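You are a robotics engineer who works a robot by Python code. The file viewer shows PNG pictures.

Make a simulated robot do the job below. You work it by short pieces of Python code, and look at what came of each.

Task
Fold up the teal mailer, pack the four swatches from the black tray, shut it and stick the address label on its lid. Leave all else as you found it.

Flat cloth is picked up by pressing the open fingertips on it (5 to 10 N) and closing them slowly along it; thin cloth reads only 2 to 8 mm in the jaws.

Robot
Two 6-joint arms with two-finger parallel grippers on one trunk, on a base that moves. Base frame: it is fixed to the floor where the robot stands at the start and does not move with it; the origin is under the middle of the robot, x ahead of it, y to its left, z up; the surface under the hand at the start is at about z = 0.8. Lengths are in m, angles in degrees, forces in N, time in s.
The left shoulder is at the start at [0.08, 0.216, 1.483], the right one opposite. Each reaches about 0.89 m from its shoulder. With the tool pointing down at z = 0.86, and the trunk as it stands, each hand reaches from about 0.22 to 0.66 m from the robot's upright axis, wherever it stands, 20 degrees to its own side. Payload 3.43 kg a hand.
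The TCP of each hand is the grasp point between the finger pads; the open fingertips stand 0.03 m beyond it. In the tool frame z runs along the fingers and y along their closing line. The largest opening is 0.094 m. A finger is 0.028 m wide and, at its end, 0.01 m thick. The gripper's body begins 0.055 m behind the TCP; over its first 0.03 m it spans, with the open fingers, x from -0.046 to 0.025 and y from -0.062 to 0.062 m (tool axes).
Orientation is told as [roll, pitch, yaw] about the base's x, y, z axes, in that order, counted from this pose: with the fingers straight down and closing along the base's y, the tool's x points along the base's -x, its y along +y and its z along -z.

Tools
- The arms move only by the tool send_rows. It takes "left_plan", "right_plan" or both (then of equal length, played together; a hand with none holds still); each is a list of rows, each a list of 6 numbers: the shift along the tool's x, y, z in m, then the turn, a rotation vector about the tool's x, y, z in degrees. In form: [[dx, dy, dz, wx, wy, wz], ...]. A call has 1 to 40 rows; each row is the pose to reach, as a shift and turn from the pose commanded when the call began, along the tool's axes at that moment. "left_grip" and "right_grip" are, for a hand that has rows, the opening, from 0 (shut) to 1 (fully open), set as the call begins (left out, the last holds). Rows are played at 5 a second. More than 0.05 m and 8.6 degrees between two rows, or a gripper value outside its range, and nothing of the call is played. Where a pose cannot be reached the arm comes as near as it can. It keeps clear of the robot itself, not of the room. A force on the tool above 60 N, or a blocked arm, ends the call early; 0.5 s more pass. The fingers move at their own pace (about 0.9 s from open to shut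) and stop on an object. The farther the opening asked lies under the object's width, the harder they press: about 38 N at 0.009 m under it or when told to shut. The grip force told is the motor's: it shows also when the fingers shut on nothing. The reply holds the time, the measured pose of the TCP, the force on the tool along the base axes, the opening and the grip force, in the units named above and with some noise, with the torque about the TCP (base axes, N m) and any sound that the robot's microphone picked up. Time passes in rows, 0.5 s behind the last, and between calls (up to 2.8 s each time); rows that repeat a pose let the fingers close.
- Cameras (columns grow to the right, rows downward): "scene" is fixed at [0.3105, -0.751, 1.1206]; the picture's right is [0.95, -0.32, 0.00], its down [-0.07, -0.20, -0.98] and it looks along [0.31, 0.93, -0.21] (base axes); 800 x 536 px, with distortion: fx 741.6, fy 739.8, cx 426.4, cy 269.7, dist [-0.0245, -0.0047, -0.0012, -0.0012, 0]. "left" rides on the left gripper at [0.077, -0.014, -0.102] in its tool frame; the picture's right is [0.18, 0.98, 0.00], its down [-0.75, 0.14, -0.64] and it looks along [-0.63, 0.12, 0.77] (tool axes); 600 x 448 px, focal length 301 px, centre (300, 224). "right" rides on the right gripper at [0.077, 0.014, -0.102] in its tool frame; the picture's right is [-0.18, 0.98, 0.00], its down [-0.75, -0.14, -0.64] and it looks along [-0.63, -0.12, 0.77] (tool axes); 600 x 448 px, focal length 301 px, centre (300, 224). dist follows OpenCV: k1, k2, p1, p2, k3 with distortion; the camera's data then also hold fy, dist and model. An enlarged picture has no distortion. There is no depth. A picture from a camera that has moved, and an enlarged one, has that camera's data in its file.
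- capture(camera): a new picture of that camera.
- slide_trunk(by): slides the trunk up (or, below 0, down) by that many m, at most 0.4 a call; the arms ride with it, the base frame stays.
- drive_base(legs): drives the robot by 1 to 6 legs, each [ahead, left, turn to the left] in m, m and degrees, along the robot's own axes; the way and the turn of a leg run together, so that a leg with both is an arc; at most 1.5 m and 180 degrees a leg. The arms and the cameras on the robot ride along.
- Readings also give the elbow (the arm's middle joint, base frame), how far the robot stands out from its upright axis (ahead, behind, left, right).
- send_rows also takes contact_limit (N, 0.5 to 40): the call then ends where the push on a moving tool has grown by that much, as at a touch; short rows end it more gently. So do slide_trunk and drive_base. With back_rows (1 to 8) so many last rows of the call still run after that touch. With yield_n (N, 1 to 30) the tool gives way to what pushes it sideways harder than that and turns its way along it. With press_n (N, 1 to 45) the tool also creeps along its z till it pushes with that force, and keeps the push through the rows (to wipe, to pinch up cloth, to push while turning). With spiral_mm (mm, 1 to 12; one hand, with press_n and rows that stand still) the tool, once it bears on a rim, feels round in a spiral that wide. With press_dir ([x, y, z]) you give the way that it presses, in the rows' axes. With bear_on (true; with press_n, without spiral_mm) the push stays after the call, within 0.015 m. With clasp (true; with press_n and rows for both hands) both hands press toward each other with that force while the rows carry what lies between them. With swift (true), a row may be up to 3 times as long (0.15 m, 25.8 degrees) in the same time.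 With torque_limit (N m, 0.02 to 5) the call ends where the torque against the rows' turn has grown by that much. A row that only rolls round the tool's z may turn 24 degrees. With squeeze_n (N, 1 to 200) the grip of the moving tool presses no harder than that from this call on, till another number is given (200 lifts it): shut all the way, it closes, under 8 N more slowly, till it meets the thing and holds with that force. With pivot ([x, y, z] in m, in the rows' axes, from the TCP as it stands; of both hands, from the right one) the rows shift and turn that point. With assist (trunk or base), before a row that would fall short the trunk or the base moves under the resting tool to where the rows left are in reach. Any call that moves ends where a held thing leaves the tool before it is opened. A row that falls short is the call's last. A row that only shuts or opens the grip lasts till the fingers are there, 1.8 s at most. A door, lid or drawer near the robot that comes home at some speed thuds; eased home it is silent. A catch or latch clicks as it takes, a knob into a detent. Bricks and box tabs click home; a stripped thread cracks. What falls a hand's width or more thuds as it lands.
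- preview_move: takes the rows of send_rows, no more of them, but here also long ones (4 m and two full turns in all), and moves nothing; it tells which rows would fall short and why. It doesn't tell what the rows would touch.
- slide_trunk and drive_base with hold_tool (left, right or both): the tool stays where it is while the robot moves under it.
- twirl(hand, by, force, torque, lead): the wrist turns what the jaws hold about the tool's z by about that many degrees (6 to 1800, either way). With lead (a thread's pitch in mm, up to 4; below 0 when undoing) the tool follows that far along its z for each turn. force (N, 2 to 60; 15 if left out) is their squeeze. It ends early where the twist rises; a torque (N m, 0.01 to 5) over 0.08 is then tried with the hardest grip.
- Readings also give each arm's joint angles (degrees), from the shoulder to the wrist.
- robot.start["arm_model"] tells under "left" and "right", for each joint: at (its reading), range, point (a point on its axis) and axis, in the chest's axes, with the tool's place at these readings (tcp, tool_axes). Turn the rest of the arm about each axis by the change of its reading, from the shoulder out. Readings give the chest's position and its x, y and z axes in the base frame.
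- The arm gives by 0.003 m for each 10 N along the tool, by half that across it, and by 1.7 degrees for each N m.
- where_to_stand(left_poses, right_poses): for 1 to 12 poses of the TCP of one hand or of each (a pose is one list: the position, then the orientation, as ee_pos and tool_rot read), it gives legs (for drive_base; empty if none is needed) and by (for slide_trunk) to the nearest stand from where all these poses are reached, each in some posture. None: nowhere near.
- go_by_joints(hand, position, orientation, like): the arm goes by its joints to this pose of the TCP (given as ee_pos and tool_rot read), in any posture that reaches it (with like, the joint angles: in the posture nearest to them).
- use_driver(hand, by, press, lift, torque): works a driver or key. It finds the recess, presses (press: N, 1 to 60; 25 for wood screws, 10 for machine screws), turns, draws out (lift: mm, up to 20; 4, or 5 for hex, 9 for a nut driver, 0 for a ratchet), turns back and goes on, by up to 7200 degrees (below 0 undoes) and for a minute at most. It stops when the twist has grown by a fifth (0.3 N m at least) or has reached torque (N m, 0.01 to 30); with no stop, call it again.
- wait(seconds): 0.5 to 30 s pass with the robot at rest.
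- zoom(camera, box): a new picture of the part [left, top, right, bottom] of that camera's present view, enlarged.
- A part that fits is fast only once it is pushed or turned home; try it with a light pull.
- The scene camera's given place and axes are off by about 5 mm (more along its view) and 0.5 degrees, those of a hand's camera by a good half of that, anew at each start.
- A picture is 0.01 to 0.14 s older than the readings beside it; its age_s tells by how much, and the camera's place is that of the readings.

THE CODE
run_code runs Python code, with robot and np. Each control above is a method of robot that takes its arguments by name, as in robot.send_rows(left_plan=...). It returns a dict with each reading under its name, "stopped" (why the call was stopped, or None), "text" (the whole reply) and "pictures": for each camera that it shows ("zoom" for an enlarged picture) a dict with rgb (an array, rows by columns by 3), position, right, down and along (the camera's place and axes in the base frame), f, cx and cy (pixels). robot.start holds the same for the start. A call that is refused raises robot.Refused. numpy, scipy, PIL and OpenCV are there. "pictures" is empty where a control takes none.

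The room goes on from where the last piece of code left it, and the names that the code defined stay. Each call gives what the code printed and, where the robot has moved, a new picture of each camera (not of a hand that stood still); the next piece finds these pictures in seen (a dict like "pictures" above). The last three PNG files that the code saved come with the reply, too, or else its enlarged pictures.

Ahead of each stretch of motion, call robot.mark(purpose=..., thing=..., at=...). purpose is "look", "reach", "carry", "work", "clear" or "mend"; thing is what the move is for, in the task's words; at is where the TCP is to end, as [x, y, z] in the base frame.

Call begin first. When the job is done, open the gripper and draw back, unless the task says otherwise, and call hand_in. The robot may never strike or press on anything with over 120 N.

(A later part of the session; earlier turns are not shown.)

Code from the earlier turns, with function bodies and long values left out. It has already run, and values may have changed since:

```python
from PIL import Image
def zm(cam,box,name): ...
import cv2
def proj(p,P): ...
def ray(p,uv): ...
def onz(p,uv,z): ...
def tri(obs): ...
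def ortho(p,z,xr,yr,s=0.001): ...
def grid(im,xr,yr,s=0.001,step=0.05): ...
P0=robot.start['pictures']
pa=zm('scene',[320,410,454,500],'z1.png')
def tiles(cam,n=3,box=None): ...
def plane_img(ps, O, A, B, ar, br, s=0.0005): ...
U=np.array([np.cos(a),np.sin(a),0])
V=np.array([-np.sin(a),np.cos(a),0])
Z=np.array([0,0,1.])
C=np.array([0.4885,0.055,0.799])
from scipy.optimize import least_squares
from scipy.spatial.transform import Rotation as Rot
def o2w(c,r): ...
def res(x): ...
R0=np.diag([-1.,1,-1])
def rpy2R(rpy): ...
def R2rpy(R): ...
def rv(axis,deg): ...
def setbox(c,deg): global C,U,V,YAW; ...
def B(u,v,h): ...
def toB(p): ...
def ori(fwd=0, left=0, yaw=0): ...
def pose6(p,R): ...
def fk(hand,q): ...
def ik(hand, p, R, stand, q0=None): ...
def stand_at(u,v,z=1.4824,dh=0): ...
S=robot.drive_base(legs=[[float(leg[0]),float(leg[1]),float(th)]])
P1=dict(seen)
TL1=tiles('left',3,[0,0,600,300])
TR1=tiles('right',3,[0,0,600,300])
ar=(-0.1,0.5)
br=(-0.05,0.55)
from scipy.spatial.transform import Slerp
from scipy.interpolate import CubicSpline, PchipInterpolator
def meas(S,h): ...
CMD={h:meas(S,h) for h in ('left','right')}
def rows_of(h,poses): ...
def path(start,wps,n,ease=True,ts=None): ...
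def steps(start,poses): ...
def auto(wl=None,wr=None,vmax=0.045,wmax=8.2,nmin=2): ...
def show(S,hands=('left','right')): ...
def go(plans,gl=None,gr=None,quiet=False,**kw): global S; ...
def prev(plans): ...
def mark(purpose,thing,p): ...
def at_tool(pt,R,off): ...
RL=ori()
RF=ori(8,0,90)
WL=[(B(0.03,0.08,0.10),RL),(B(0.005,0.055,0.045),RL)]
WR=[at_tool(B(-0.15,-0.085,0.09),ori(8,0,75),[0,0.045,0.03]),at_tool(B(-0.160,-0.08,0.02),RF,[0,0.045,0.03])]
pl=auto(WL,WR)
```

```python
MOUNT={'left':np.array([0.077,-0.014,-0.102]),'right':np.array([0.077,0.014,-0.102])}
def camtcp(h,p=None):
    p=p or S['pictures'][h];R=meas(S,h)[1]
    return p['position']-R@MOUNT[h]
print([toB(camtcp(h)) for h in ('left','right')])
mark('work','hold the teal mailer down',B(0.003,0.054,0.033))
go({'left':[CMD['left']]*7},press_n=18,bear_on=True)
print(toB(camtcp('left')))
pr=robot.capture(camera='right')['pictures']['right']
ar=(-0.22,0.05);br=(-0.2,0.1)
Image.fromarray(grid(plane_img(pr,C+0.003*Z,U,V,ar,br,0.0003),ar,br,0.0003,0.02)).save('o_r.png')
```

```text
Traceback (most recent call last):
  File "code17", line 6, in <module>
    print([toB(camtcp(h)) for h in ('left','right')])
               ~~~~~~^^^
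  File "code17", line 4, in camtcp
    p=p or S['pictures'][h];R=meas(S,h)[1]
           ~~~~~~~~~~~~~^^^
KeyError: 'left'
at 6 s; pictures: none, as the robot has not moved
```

```python
def cap(c): return robot.capture(camera=c)['pictures'][c]
def camtcp(h,p=None):
    p=p or cap(h);R=meas(S,h)[1]
    return p['position']-R@MOUNT[h]
print([toB(camtcp(h)) for h in ('left','right')])
mark('work','hold the teal mailer down',B(0.003,0.054,0.033))
go({'left':[CMD['left']]*7},press_n=18,bear_on=True)
show(S,['right'])
print([toB(camtcp(h)) for h in ('left','right')])
pr=cap('right')
ar=(-0.22,0.05);br=(-0.2,0.1)
Image.fromarray(grid(plane_img(pr,C+0.003*Z,U,V,ar,br,0.0003),ar,br,0.0003,0.02)).save('o_r.png')
```

```text
[array([0.0035, 0.0518, 0.0452]), array([-0.1183, -0.0802,  0.0554])]
left tcp [0.0028 0.0532 0.0283] cmd [0.0028 0.0532 0.0283] dR 0.0 F [-3.1  2.2 18.9] T [0.12 0.16 0.  ] w 0.0701 g 0.4
t 7.1 stopped: None ['left_mean force: [-1.61, 0.54, 8.2]', 'right_mean force: [-0.08, 0.03, 0.03]', "left joints allow a turn about the tool's z of: [200.0, -130.0]"]
right tcp [-0.1203 -0.0805  0.0553] cmd [-0.1196 -0.08    0.056 ] dR 0.2 F [0.3 1.  0.7] T [ 0.06 -0.05 -0.02] w 0.09 g 0.0
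t 7.1 stopped: None ['left_mean force: [-1.61, 0.54, 8.2]', 'right_mean force: [-0.08, 0.03, 0.03]', "left joints allow a turn about the tool's z of: [200.0, -130.0]"]
[array([0.0045, 0.0518, 0.0267]), array([-0.1193, -0.0807,  0.0537])]
at 7 s; pictures: scene, left, o_r.png
```

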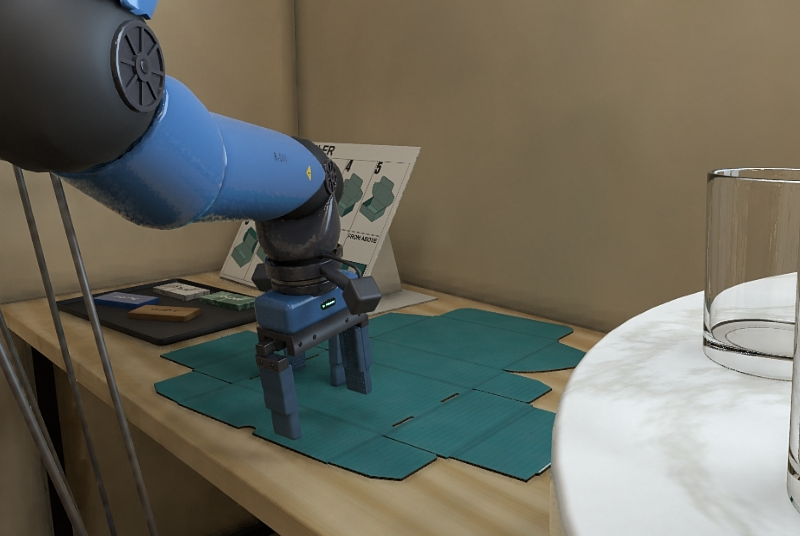

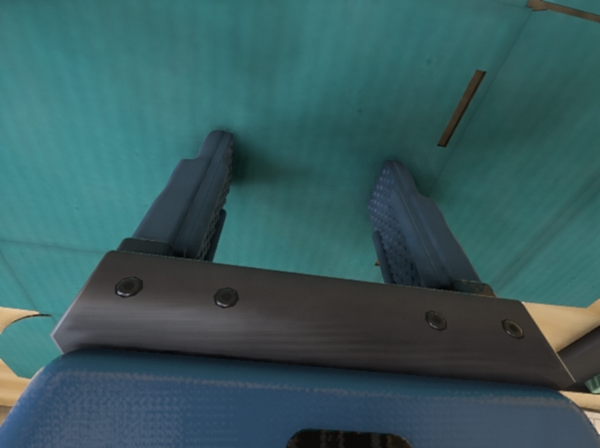

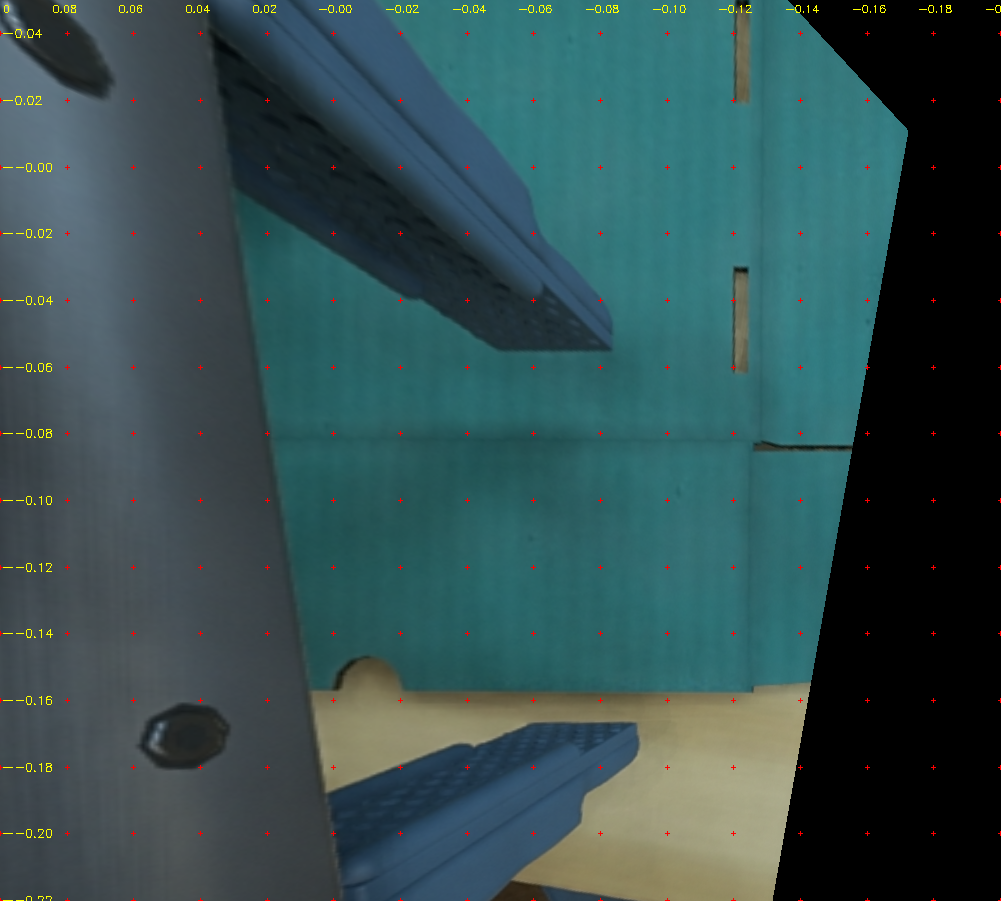

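```python
def sheet(ps,name,cols=2,scale=1):
    ims=[p['rgb'] if isinstance(p,dict) else p for p in ps]
    h=max(i.shape[0] for i in ims);w=max(i.shape[1] for i in ims)
    rws=(len(ims)+cols-1)//cols
    o=np.zeros((rws*h,cols*w,3),np.uint8)
    for k,i in enumerate(ims): o[(k//cols)*h:(k//cols)*h+i.shape[0],(k%cols)*w:(k%cols)*w+i.shape[1]]=i
    if scale!=1: o=cv2.resize(o,None,fx=scale,fy=scale,interpolation=cv2.INTER_AREA)
    Image.fromarray(o).save(name)
def zz(cam,box): return robot.zoom(camera=cam,box=[int(b) for b in box])['pictures']['zoom']
def gam(im,g=0.6): return (255*(im/255.)**g).astype(np.uint8)
fr1=zz('right',[150,145,280,242]);fr2=zz('right',[350,105,480,202])
fl1=zz('left',[170,115,300,212]);fl2=zz('left',[320,145,450,242])
ims=[]
for h,p,sg in (('right',fr1,-1),('right',fr2,1),('left',fl1,-1),('left',fl2,1)):
    R=meas(S,h)[1];t=p['position']-R@MOUNT[h];w=S[h+'_gripper_width']
    im=gam(p['rgb']).copy()
    for x in (-0.014,0.014):
        uv=proj(p,t+R@np.array([x,sg*w/2,0.03]))[0];print(h,sg,x,uv)
        cv2.drawMarker(im,(int(uv[0]),int(uv[1])),(255,0,0),cv2.MARKER_CROSS,9,1)
    ims.append(im)
sheet(ims,'z1.png')
TR2=tiles('right',3,[0,0,600,300]);TL2=tiles('left',3,[0,0,600,300]);S2=S
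```

```text
right -1 -0.014 [344.0538 296.5464]
right -1 0.014 [253.5797  90.5309]
right 1 -0.014 [190.0137 360.9397]
right 1 0.014 [191.913  123.5721]
left -1 -0.014 [267.009  335.7167]
left -1 0.014 [275.8467 102.4561]
left 1 -0.014 [173.6426 288.3026]
left 1 0.014 [253.9486  79.0924]
at 7 s; pictures: z1.png
```

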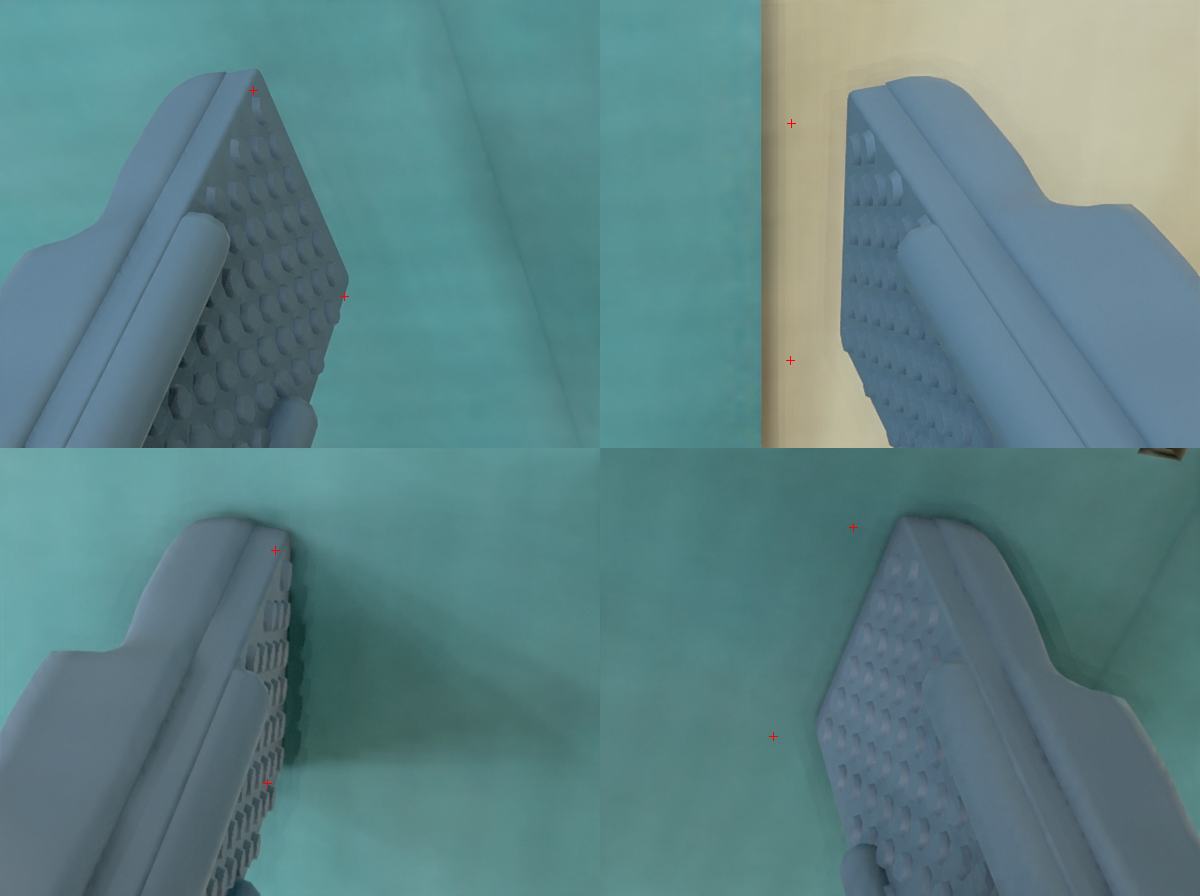

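```python
Image.fromarray(gam(plane_img(TR2,C-0.001*Z,U,V,(-0.2,0.2),(-0.2,0.1),0.0004),0.8)).save('o_r.png')
Image.fromarray(gam(plane_img(TL2,C-0.001*Z,U,V,(-0.12,0.28),(-0.2,0.3),0.0004),0.8)).save('o_l.png')
```

```text
at 7 s; pictures: o_r.png, o_l.png
```

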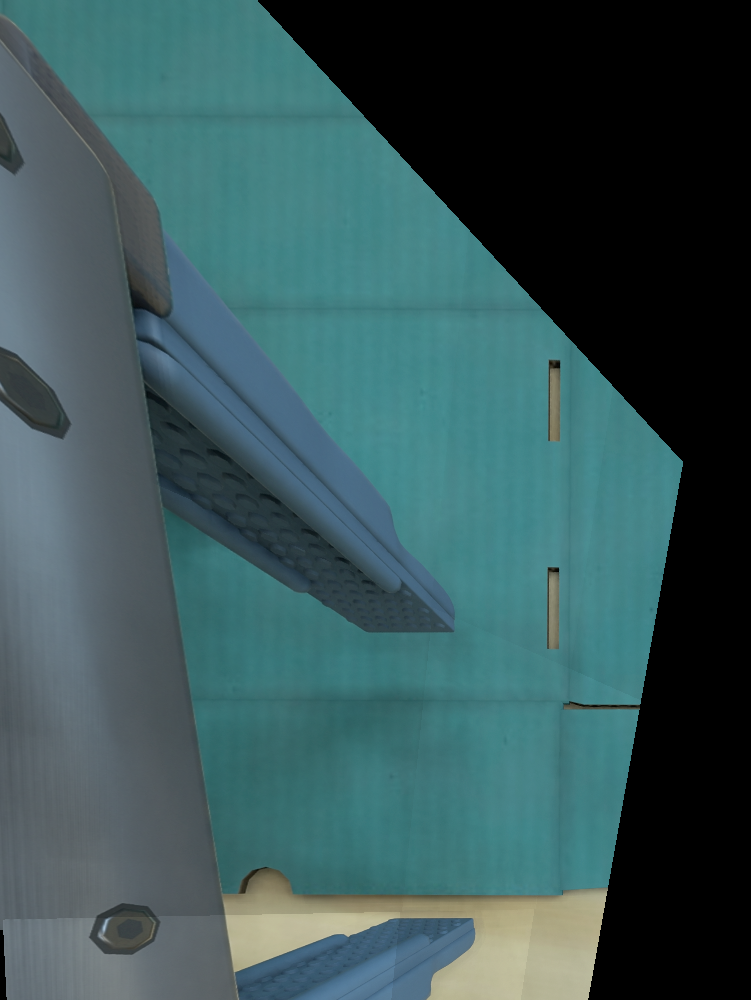

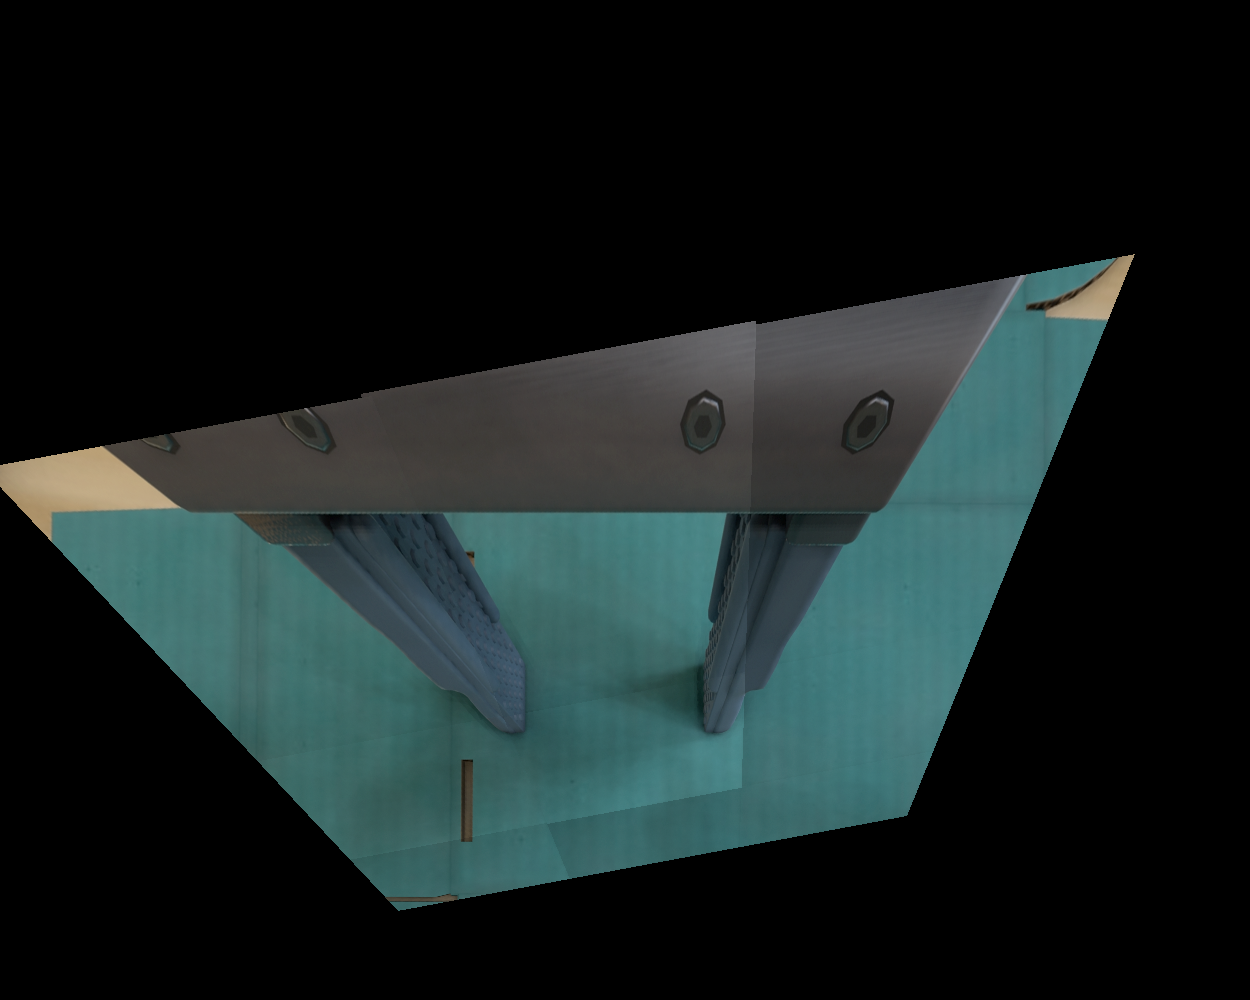

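```python
def frame(c,deg):
    a=np.radians(deg);return np.array(c),np.array([np.cos(a),np.sin(a),0]),np.array([-np.sin(a),np.cos(a),0])
def mk(fr,u0,v0,s): return lambda c,r: fr[0]+fr[1]*(u0-r*s)+fr[2]*(v0-c*s)
f0=frame([0.4885,0.055,0.799],34);f1=frame(C+0.0007*V+0.003*Z,33.8);f2=frame(C-0.001*Z,33.75)
# feature: (name, side sign, front/back sign)
views=[
('scene',P0['scene'],mk(f0,.4,.3,.0005),{('s0',-1,-1):(822.5,845),('s1',-1,-1):(822,909),('s1',-1,1):(825,680),('s0',-1,1):(824.5,743),('s1',1,1):(374.5,680),('s0',1,1):(374,743),('s0',1,-1):(371.5,845),('s1',1,-1):(371,909),('e0',-1,-1):(976,1076),('e1',-1,-1):(927,1097),('i',-1,-1):(1154,940),('i',1,-1):(42,939),('i',1,1):(48,652),('o',1,1):(211,638),('e0',1,1):(225,521),('e1',1,1):(272,498),('e0',1,-1):(215,1069),('e0',-1,1):(982,520),('lid',1,1):(394,184),('lid',-1,1):(823,182),('d0',1,1):(255,352),('d1',1,1):(257,244)}),
('left',P0['left'],mk(f0,.4,.3,.0005),{('s0',-1,-1):(829.5,859),('s1',-1,-1):(829,925),('s1',-1,1):(830.5,688),('s0',-1,1):(830,754),('s1',1,1):(364.5,684),('e0',1,1):(207,518),('e1',1,1):(258,493),('lid',1,1):(378,168),('lid',-1,1):(825,173),('d0',1,1):(237,343),('d1',-1,1):(963,237),('i',-1,1):(1171,661),('o',-1,1):(1003,645),('o',1,1):(192,637)}),
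('right',P0['right'],mk(f0,.4,.3,.0005),{('s0',-1,-1):(808.5,844),('s1',-1,-1):(808.5,911),('s1',-1,1):(810.5,672),('s0',-1,1):(810,739),('i',-1,1):(1153,645),('i',-1,-1):(1151,944),('e0',-1,-1):(967,1079),('e1',-1,-1):(917,1103),('o',-1,-1):(983,958)}),
('right',P1['right'],mk(f1,.5,.25,.0005),{('e0',-1,1):(882,728),('e1',-1,1):(833,703),('d1',-1,1):(856,447),('d0',-1,1):(855,560),('d1',1,1):(146,442),('lid',-1,1):(722,385),('i',-1,1):(1057,859),('o',-1,1):(896,844),('s1',-1,1):(727,887)}),
('left',P1['left'],mk(f1,.5,.55,.0005),{('d1',1,1):(749,446),('d0',1,1):(749,558),('lid',1,1):(883,386),('e0',1,1):(720,725),('e1',1,1):(770,702),('i',1,1):(542,855),('o',1,1):(706,842)}),
('right',TR2[0],mk(f2,.2,.1,.0004),{('s1',-1,1):(554.5,360),('s0',-1,1):(554.5,441),('s0',-1,-1):(553.5,568),('s1',-1,-1):(553.5,649),('w',-1,-1):(562,895),('notch',0,-1):(267,894.5),('h',-1,-1):(562,701)}),
('left',TL2[0],mk(f2,.28,.3,.0004),{('s0',1,-1):(467.5,760),('s1',1,-1):(467,841),('s1',1,1):(468.5,551),('i',1,1):(52,513),('w',-1,1):(1045,311)}),
]
def camR(h):
    s=1 if h=='left' else -1
    return None
fn=sorted({k[0] for v in views for k in v[3]})
fing=[('right',fr1,-1,0.014,(259,68),.09),('right',fr1,-1,-0.014,(350,281),.09),('right',fr2,1,0.014,(248,92),.09),('right',fr2,1,-0.014,(241,346),.09),('left',fl1,-1,0.014,(291,83),.07),('left',fl2,1,0.014,(302,69),.07),('left',fl2,1,-0.014,(216,272),.07)]
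# camera axes in tool frame, from the start
CT={h:(np.array([P0[h]['right'],P0[h]['down'],P0[h]['along']])@R0).T for h in ('left','right')}
def toolR(h,p): return np.array([p['right'],p['down'],p['along']]).T@np.linalg.inv(CT[h])
def res(x):
    out=[];bx,by,bz,ba=x[:4];cal={c:x[4+6*i:10+6*i] for i,c in enumerate(('scene','left','right'))}
    rec,tz=x[22:24];vn=x[24:24+3*len(views)].reshape(-1,3);ft=x[24+3*len(views):].reshape(-1,2)
    fr=frame([bx,by,bz],ba)
    out+=[(bz-0.8035)/0.0012,(rec-0.001)/0.001,(tz-0.03)/0.001]
    for c in cal: out+=list(cal[c][:3]/(0.005 if c=='scene' else 0.003))+list(cal[c][3:]/(0.007 if c=='scene' else 0.004))
    for (c,p,f,obs),n in zip(views,vn):
        out+=list(n/0.0007)
        Rt=np.eye(3) if c=='scene' else toolR(c,p)
        o=p['position']+Rt@cal[c][:3]+n;dR=Rot.from_rotvec(Rt@cal[c][3:])
        for (nm,sv,su),px in obs.items():
            d=dR.apply(f(*px)-p['position']);X=o+d*(bz-o[2])/d[2]
            a,b=ft[fn.index(nm)]
            out+=list((X-(fr[0]+fr[1]*su*a+fr[2]*sv*b))[:2]/(0.001 if c=='scene' else 0.0006))
    for h,p,sg,xx,uv,w in fing:
        Rt=toolR(h,p);d=Rot.from_rotvec(cal[h][3:]).apply(Rt.T@ray(p,uv)[1]);o=MOUNT[h]+cal[h][:3]
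        out+=list(np.cross(np.array([xx,sg*(w/2+rec),tz])-o,d)/0.0005)
    out.append(ft[fn.index('notch')][1])
    return np.array(out)
x0=np.r_[C[0],C[1],0.804,33.75,np.zeros(18),0.001,0.03,np.zeros(3*len(views)),np.full(2*len(fn),0.1)]
sol=least_squares(res,x0,x_scale=0.01);x=sol.x
print(sol.cost,len(sol.fun),x[:4],x[22:24]);print(x[4:22].reshape(3,6));print(x[24:45].reshape(-1,3))
for n,v in zip(fn,x[45:].reshape(-1,2)): print(n,v)
print(toB(x[:3]),np.abs(sol.fun).max())
```

```text
31.087275258261407 210 [ 0.4894  0.0552  0.8034 33.5222] [0.0009 0.0295]
[[-0.0012 -0.0057  0.0001  0.0059 -0.0012  0.0002]
 [-0.0026 -0.0027  0.0023 -0.0008 -0.0055 -0.0003]
 [-0.0041 -0.0026  0.0026  0.0064 -0.001   0.002 ]]
[[-0.     -0.0001  0.    ]
 [ 0.0003  0.0007 -0.0012]
 [ 0.0007 -0.0013 -0.0004]
 [-0.0005  0.      0.0002]
 [ 0.0005  0.      0.0001]
 [-0.0001  0.0009  0.0005]
 [-0.001  -0.0002  0.0008]]
d0 [0.224  0.1778]
d1 [0.2804 0.178 ]
e0 [0.1391 0.1917]
e1 [0.1511 0.167 ]
h [0.0789 0.1172]
i [0.0729 0.2808]
lid [0.3112 0.1099]
notch [0.1562 0.    ]
o [0.0801 0.1986]
s0 [0.0256 0.1137]
s1 [0.058  0.1138]
w [0.156  0.1171]
[ 0.0031 -0.0031 -0.0016] 1.8119185304732426
at 7 s; pictures: none, as the robot has not moved
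```

```python
CAL={c:x[4+6*i:10+6*i].copy() for i,c in enumerate(('scene','left','right'))}
def fix(p,c):
    if p.get('fixed'): return p
    Rt=np.eye(3) if c=='scene' else toolR(c,p);dR=Rot.from_rotvec(Rt@CAL[c][3:])
    q=dict(p);q['position']=p['position']+Rt@CAL[c][:3];q['fixed']=True
    for k in ('right','down','along'): q[k]=dR.apply(np.array(p[k]))
    return q
CMD['right']=(B(-0.1189,-0.0803,0.0549),CMD['right'][1])
setbox([x[0],x[1],0.800],float(x[3]))
def settle(h,g=0.35):
    m=(meas(S,h)[0]+camtcp(h))/2;d=m-CMD[h][0];CMD[h]=(CMD[h][0]+g*d,CMD[h][1]);return toB(m)
RF=ori(8,0,90);OB=[0,0.045,0.03]
print(toB(CMD['right'][0]+CMD['right'][1]@OB))
tgt=at_tool(B(-0.1605,-0.078,0.0013),RF,OB)
mark('reach','front wall of the teal mailer',tgt[0])
go({'right':path(CMD['right'],[tgt],4)+[tgt]})
print(settle('right'))
sheet([zz('scene',[240,390,374,480]),zz('right',[330,90,490,210])],'z1.png')
```

```text
[-0.1621 -0.0778  0.0239]
right tcp [-0.1188 -0.0779  0.0384] cmd [-0.1201 -0.078   0.0373] dR 0.4 F [-0.4  0.3  0.7] T [0.02 0.03 0.  ] w 0.09 g 0.0
t 9.0 stopped: None ["right joints allow a turn about the tool's z of: [230.0, -110.0]"]
[-0.1187 -0.0782  0.0386]
at 9 s; pictures: scene, right, z1.png
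```

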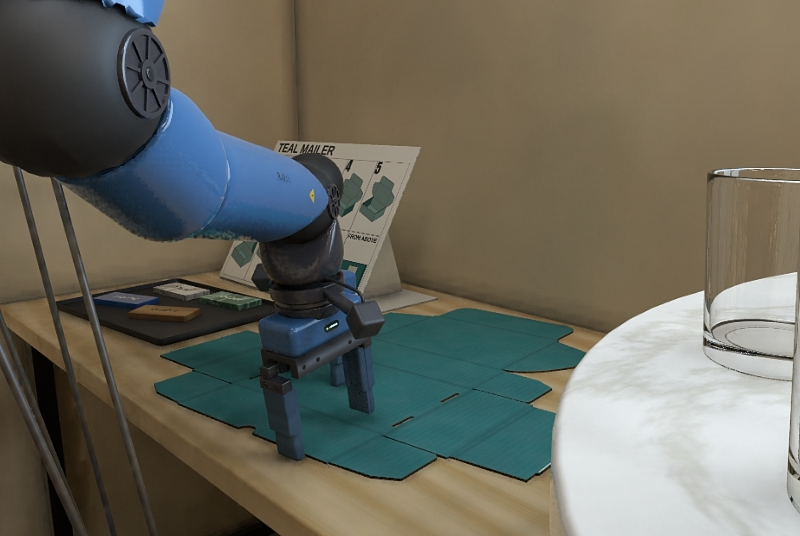

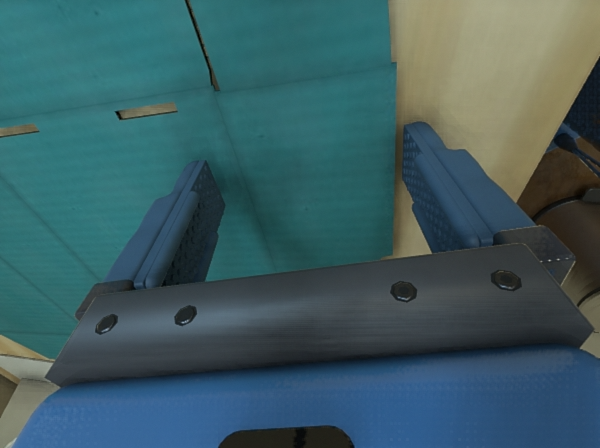

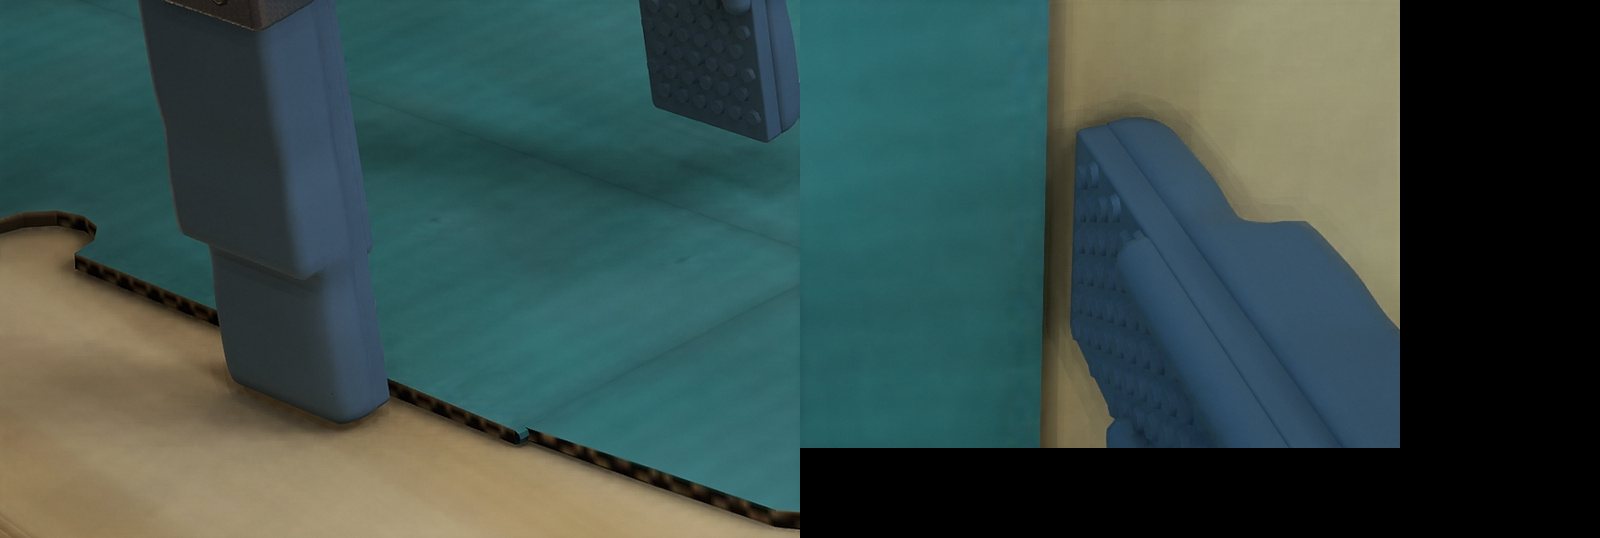

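```python
def arc_lift(h,inward,Rad,a1,n,dz=0.0,still=4,a0=0.0,roll=None):
    p0,R=CMD[h];p0=p0+dz*Z
    out=[(p0,R)]*still
    for t in np.arange(1,n+1)/n:
        a=np.radians(a0+(a1-a0)*(0.6*t+0.4*t*t));b=np.radians(a0)
        out.append((p0+inward*Rad*(np.cos(b)-np.cos(a))+Z*Rad*(np.sin(a)-np.sin(b)),R))
    return out
pl=arc_lift('right',U,0.077,52,11,dz=-0.0012,a0=1)
mark('work','fold up the front wall of the teal mailer',pl[-1][0])
go({'right':pl},press_n=4,press_dir=[float(a) for a in CMD['right'][1].T@U])
show(S,['left'])
print(toB(CMD['right'][0]+CMD['right'][1]@OB))
```

```text
right tcp [-0.0737 -0.0788  0.0963] cmd [-0.0737 -0.0788  0.0963] dR 0.0 F [-0.1  0.1  0.9] T [-0.04  0.01 -0.01] w 0.09 g 0.1
t 12.4 stopped: None ["right joints allow a turn about the tool's z of: [240.0, -100.0]"]
left tcp [-0.0005  0.0563  0.0333] cmd [-0.0005  0.0563  0.0333] dR 0.0 F [-2.7  2.3 17.2] T [0.11 0.12 0.02] w 0.0701 g 0.0
t 12.4 stopped: None ["right joints allow a turn about the tool's z of: [240.0, -100.0]"]
[-0.114  -0.079   0.0602]
at 12 s; pictures: scene, right
```

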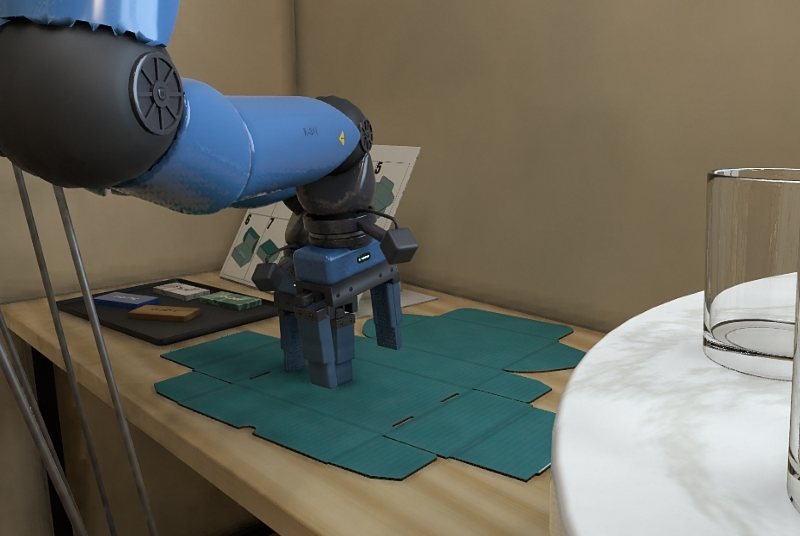

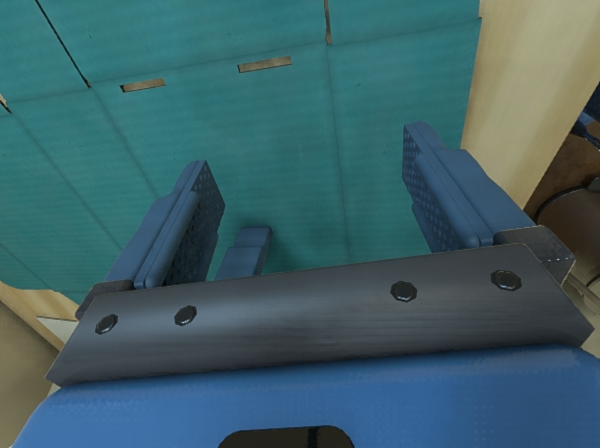

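```python
pa2=zz('scene',[320,410,454,500])
sheet([pa,pa2,zz('scene',[240,390,374,480]),zz('right',[400,0,600,150])],'z1.png')
print(S['text'])
```

```text
time_s: 12.4
left_ee_pos: [0.4579, 0.1019, 0.8333]
left_tool_rot: [0.0, -0.2, 33.8]
left_force: [-3.5, 0.4, 17.2]
left_still pressing with: 18
left_wrist_torque: [0.02, 0.16, 0.02]
left_gripper_width: 0.0701
left_grasp_force: 0.0
left_joint angles: [-34.5, 5.6, 0.0, 75.0, 0.0, -80.7, 34.5]
left_elbow: [0.151, 0.105, 1.126]
right_ee_pos: [0.4715, -0.0512, 0.8963]
right_tool_rot: [-8.2, 0.0, 123.8]
right_force: [-0.1, 0.0, 0.9]
right_wrist_torque: [-0.04, -0.02, -0.01]
right_gripper_width: 0.09
right_grasp_force: 0.1
right_joint angles: [-21.2, -20.4, 0.0, 111.4, -2.8, -83.5, -68.8]
right_elbow: [0.2662, -0.3288, 1.1285]
right joints allow a turn about the tool's z of: [240.0, -100.0]
trunk travel left (down, up): [-0.814, 0.026]
robot x, y, heading: [0.1355, -0.1125, 33.9]
stands out: [0.445, 0.399, 0.383, 0.37]
chest position: [0.1299, -0.1177, 1.4814]
chest axes: [[0.8318, 0.5551, 0.0013], [-0.5551, 0.8318, -0.0003], [-0.0013, -0.0004, 1.0]]
at 12 s; pictures: z1.png
```

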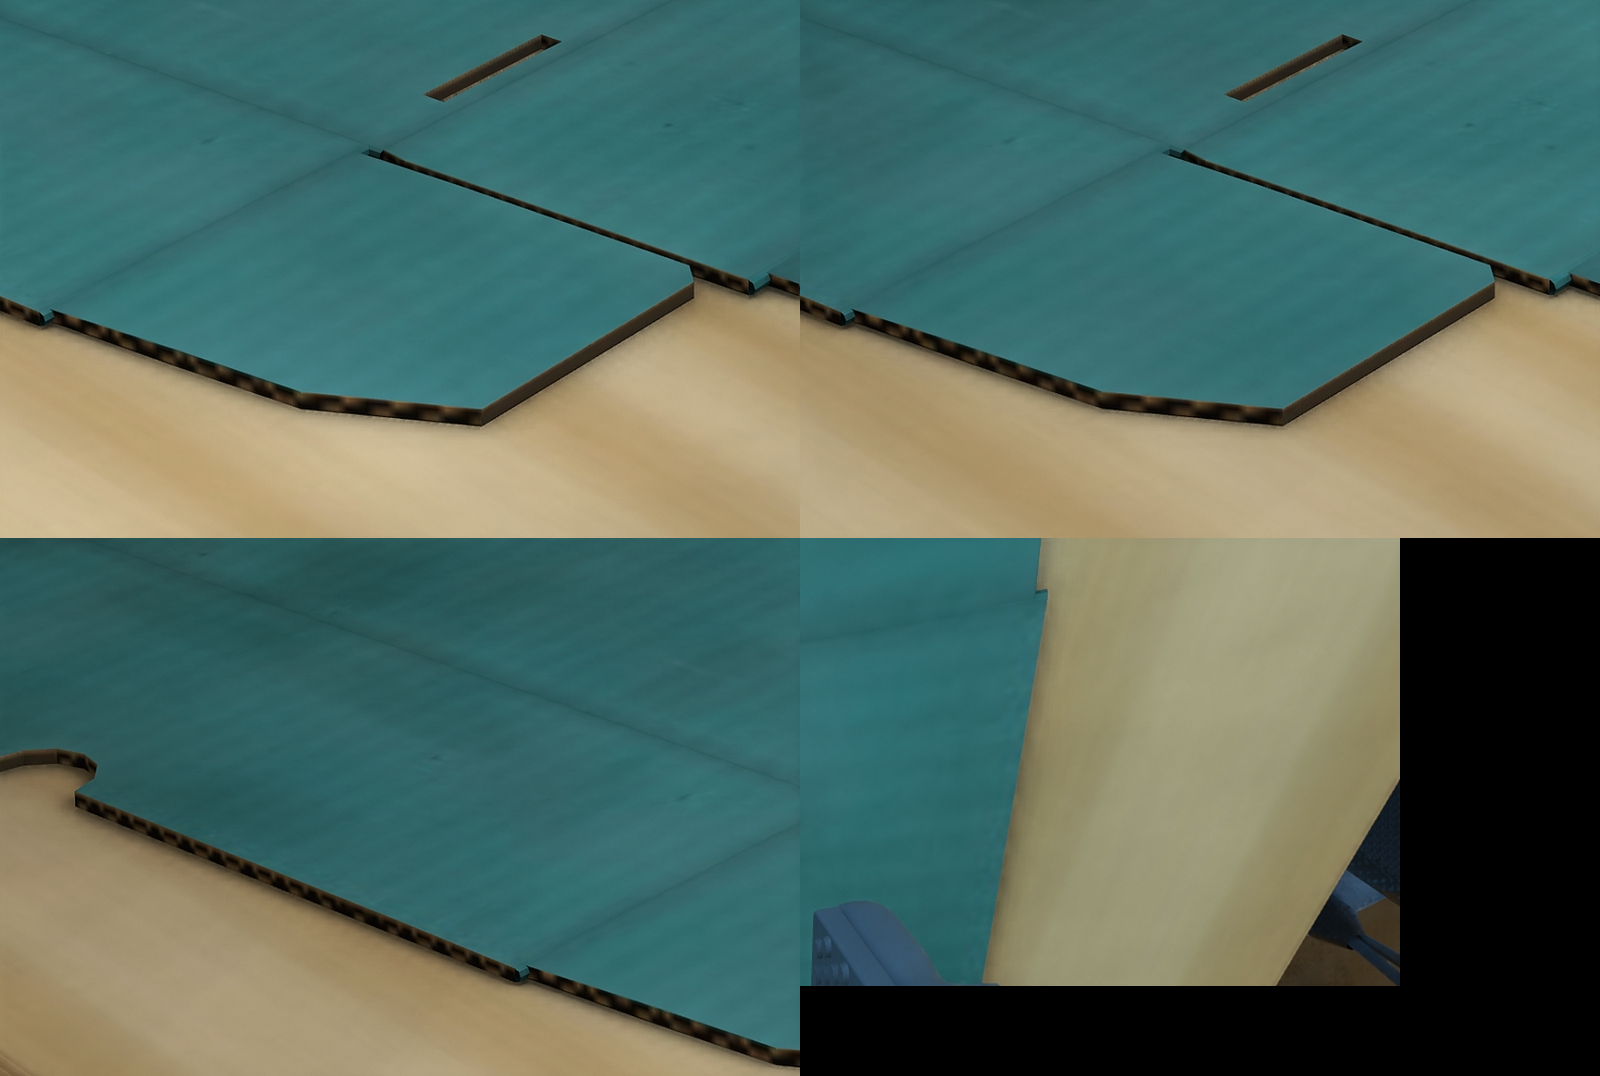

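```python
settle('right',0.5)
tgt=at_tool(B(-0.1590,-0.078,0.0005),RF,OB)
mark('mend','front wall of the teal mailer',tgt[0])
pl=path(CMD['right'],[at_tool(B(-0.153,-0.078,0.025),RF,OB),at_tool(B(-0.160,-0.078,0.008),RF,OB),tgt],6)
go({'right':pl});settle('right')
print(toB(CMD['right'][0]+CMD['right'][1]@OB))
go({'right':[CMD['right']]*7},press_n=6,press_dir=[float(a) for a in CMD['right'][1].T@U])
print(toB(CMD['right'][0]+CMD['right'][1]@OB),toB(camtcp('right')));show(S,['left'])
sheet([zz('scene',[240,390,374,480]),zz('right',[330,90,490,210])],'z1.png')
```

```text
right tcp [-0.1199 -0.0762  0.037 ] cmd [-0.1186 -0.078   0.0365] dR 0.3 F [0.2 0.3 0.5] T [-0.    0.05  0.  ] w 0.09 g 0.1
t 14.0 stopped: None ["right joints allow a turn about the tool's z of: [230.0, -110.0]"]
[-0.1593 -0.0773  0.0009]
right tcp [-0.1155 -0.0761  0.0364] cmd [-0.1155 -0.0761  0.0364] dR 0.0 F [-5.4 -0.2  1.1] T [0.   0.2  0.04] w 0.0908 g 2.1
t 15.6 stopped: None ['left_mean force: [-2.75, 1.22, 17.0]', 'right_mean force: [-2.24, -1.6, 1.48]', "right joints allow a turn about the tool's z of: [230.0, -110.0]"]
[-0.1561 -0.076   0.0007] [-0.1153 -0.0767  0.0366]
left tcp [-0.0005  0.0562  0.0333] cmd [-0.0005  0.0563  0.0333] dR 0.1 F [-1.1  2.1 17.7] T [0.1  0.15 0.02] w 0.0701 g 0.2
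t 15.6 stopped: None ['left_mean force: [-2.75, 1.22, 17.0]', 'right_mean force: [-2.24, -1.6, 1.48]', "right joints allow a turn about the tool's z of: [230.0, -110.0]"]
at 16 s; pictures: scene, right, z1.png
```

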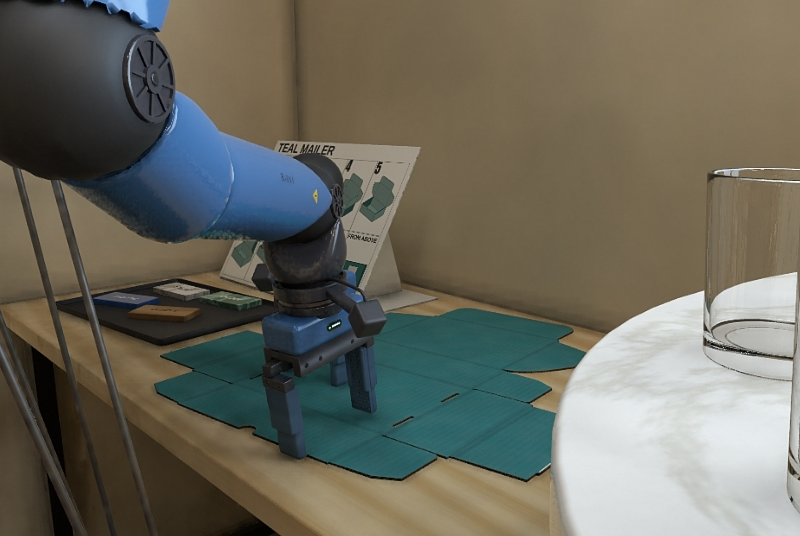

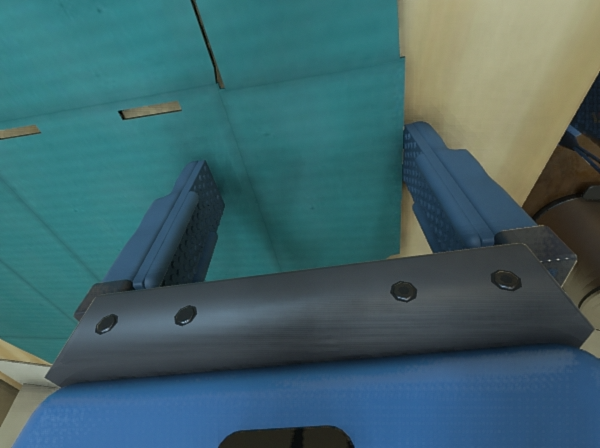

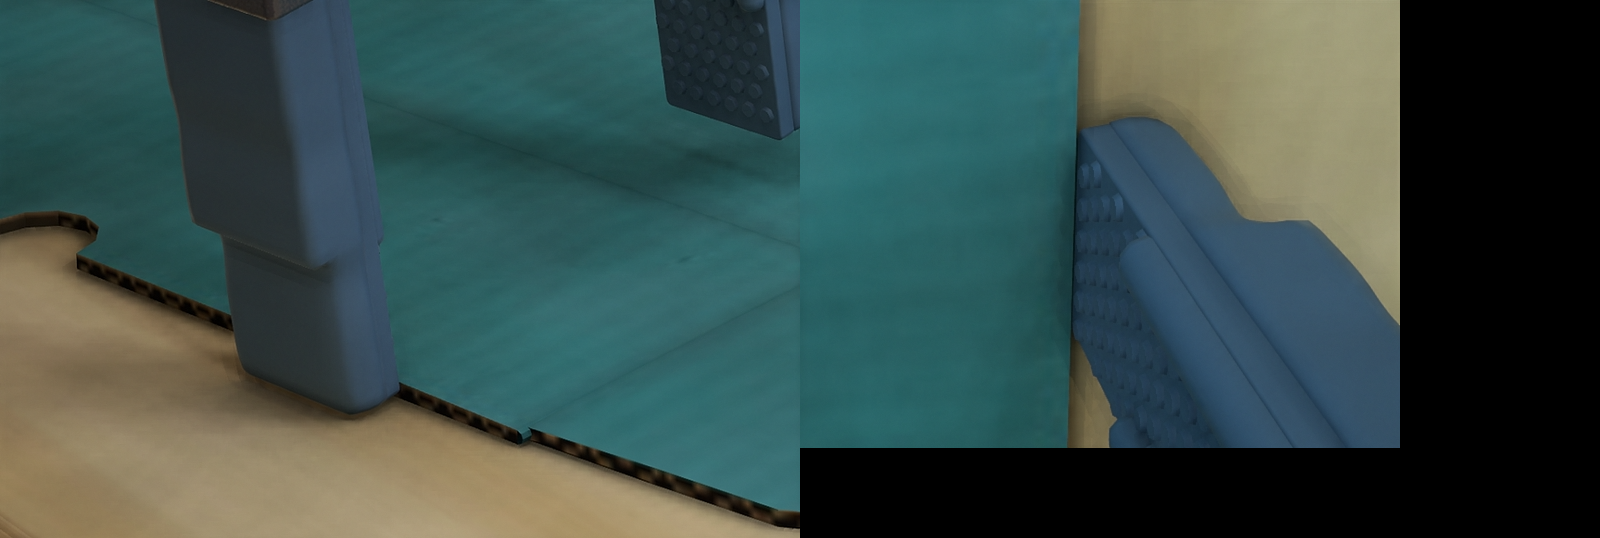

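```python
pl=arc_lift('right',U,0.077,15,5,still=0,a0=0)
mark('work','fold up the front wall of the teal mailer',pl[-1][0])
go({'right':pl},press_n=6,press_dir=[float(a) for a in CMD['right'][1].T@U])
print(toB(CMD['right'][0]+CMD['right'][1]@OB),toB(camtcp('right')));show(S,['left'])
sheet([zz('scene',[240,370,374,460]),zz('right',[330,90,490,210])],'z1.png')
```

```text
right tcp [-0.1034 -0.0762  0.0574] cmd [-0.1034 -0.0762  0.0574] dR 0.0 F [ 0.4 -0.4  0.7] T [ 0.01 -0.03 -0.03] w 0.0903 g 0.1
t 17.0 stopped: None ["right joints allow a turn about the tool's z of: [230.0, -100.0]"]
[-0.1438 -0.0761  0.0214] [-0.1036 -0.0776  0.0577]
left tcp [-0.0001  0.0562  0.0333] cmd [-0.0005  0.0563  0.0333] dR 0.1 F [-1.4  2.7 16.6] T [0.12 0.14 0.01] w 0.07 g 0.1
t 17.0 stopped: None ["right joints allow a turn about the tool's z of: [230.0, -100.0]"]
at 17 s; pictures: scene, right, z1.png
```

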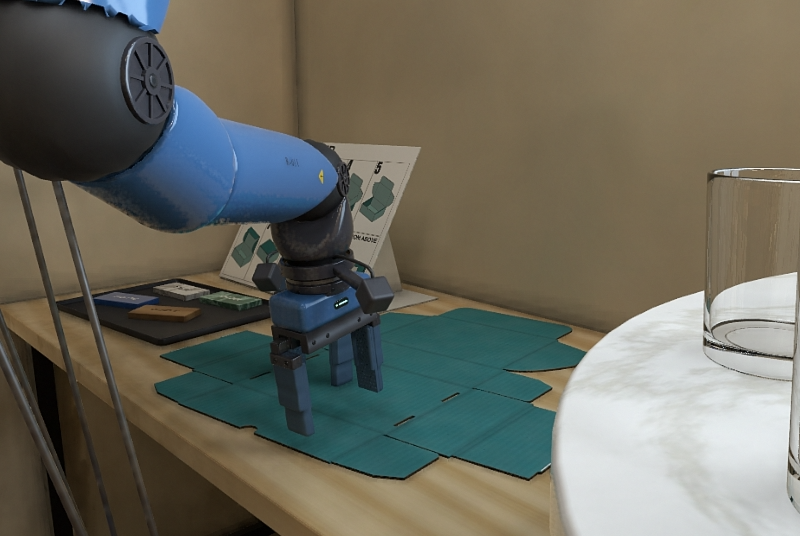

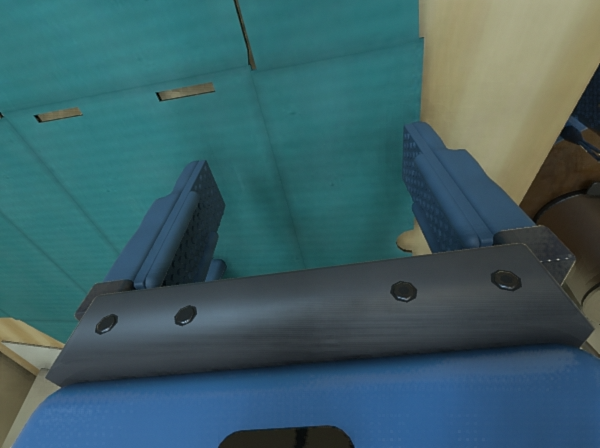

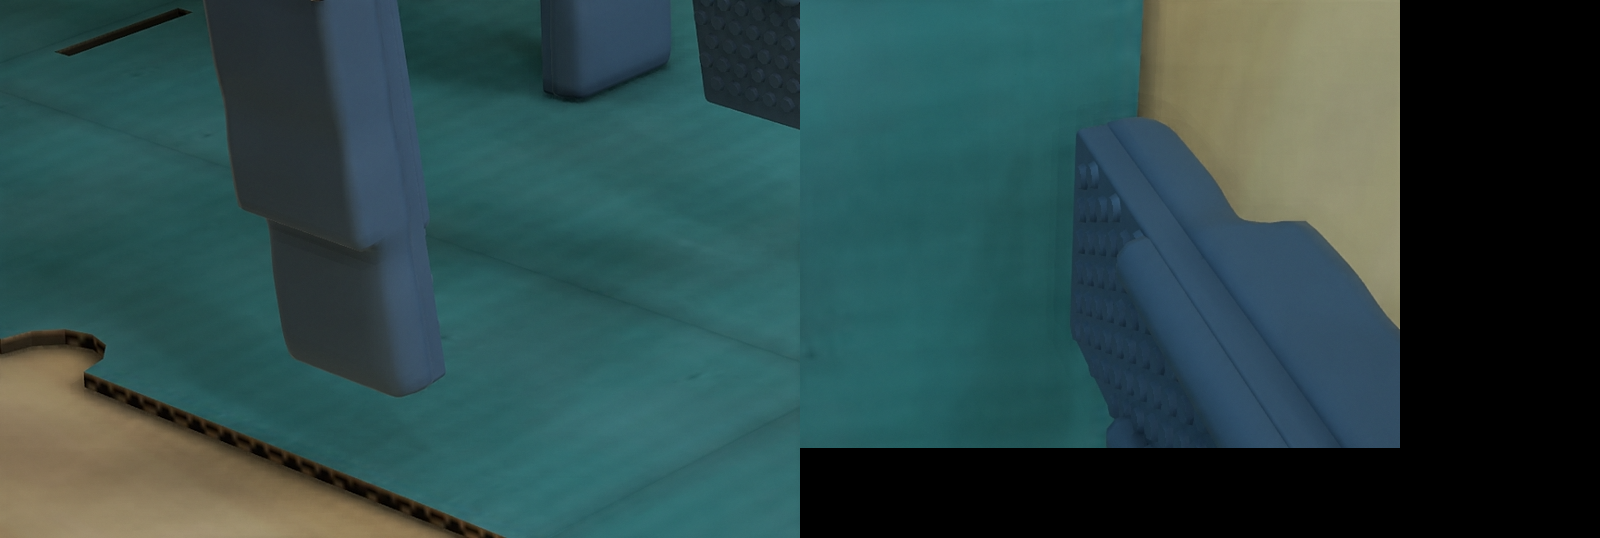

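```python
def pd(h,d): return [float(a) for a in CMD[h][1].T@d]
mark('mend','hold the teal mailer down',CMD['left'][0])
go({'left':[CMD['left']]*4},press_n=34,bear_on=True)
settle('right',0.5)
RF=ori(2,0,90)
tgt=at_tool(B(-0.1575,-0.078,-0.0010),RF,OB)
mark('mend','front wall of the teal mailer',tgt[0])
pl=path(CMD['right'],[at_tool(B(-0.157,-0.078,0.010),RF,OB),at_tool(B(-0.158,-0.078,0.003),RF,OB)],3)+[at_tool(B(-0.1577,-0.078,0.0005),RF,OB),tgt,tgt,tgt]
go({'right':pl})
print(toB(meas(S,'right')[0]+meas(S,'right')[1]@OB),toB(camtcp('right')));show(S,['left'])
sheet([zz('scene',[240,390,374,480]),zz('right',[330,90,490,210])],'z1.png')
```

```text
left tcp [-0.0001  0.0562  0.0331] cmd [-0.0001  0.0562  0.0331] dR 0.0 F [-4.8  5.4 33.4] T [0.11 0.22 0.01] w 0.07 g 0.0
t 18.1 stopped: None ['left_mean force: [-6.22, 1.77, 31.98]', 'right_mean force: [-0.29, -0.08, 0.17]', "left joints allow a turn about the tool's z of: [200.0, -130.0]"]
right tcp [-0.1142 -0.078   0.0315] cmd [-0.1136 -0.078   0.0306] dR 0.4 F [0.4 0.3 2.7] T [-0.01  0.1   0.02] w 0.0903 g 0.2
t 19.6 stopped: None ['left_mean force: [-6.92, 1.59, 32.96]', 'right_mean force: [-0.45, 0.16, 1.87]', "right joints allow a turn about the tool's z of: [230.0, -100.0]"]
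[-0.1582 -0.0778  0.    ] [-0.1148 -0.0787  0.033 ]
left tcp [-0.0001  0.0562  0.0332] cmd [-0.0001  0.0562  0.0331] dR 0.0 F [-5.4  5.  32.6] T [0.14 0.21 0.05] w 0.07 g 0.0
t 19.6 stopped: None ['left_mean force: [-6.92, 1.59, 32.96]', 'right_mean force: [-0.45, 0.16, 1.87]', "right joints allow a turn about the tool's z of: [230.0, -100.0]"]
at 20 s; pictures: scene, right, z1.png
```

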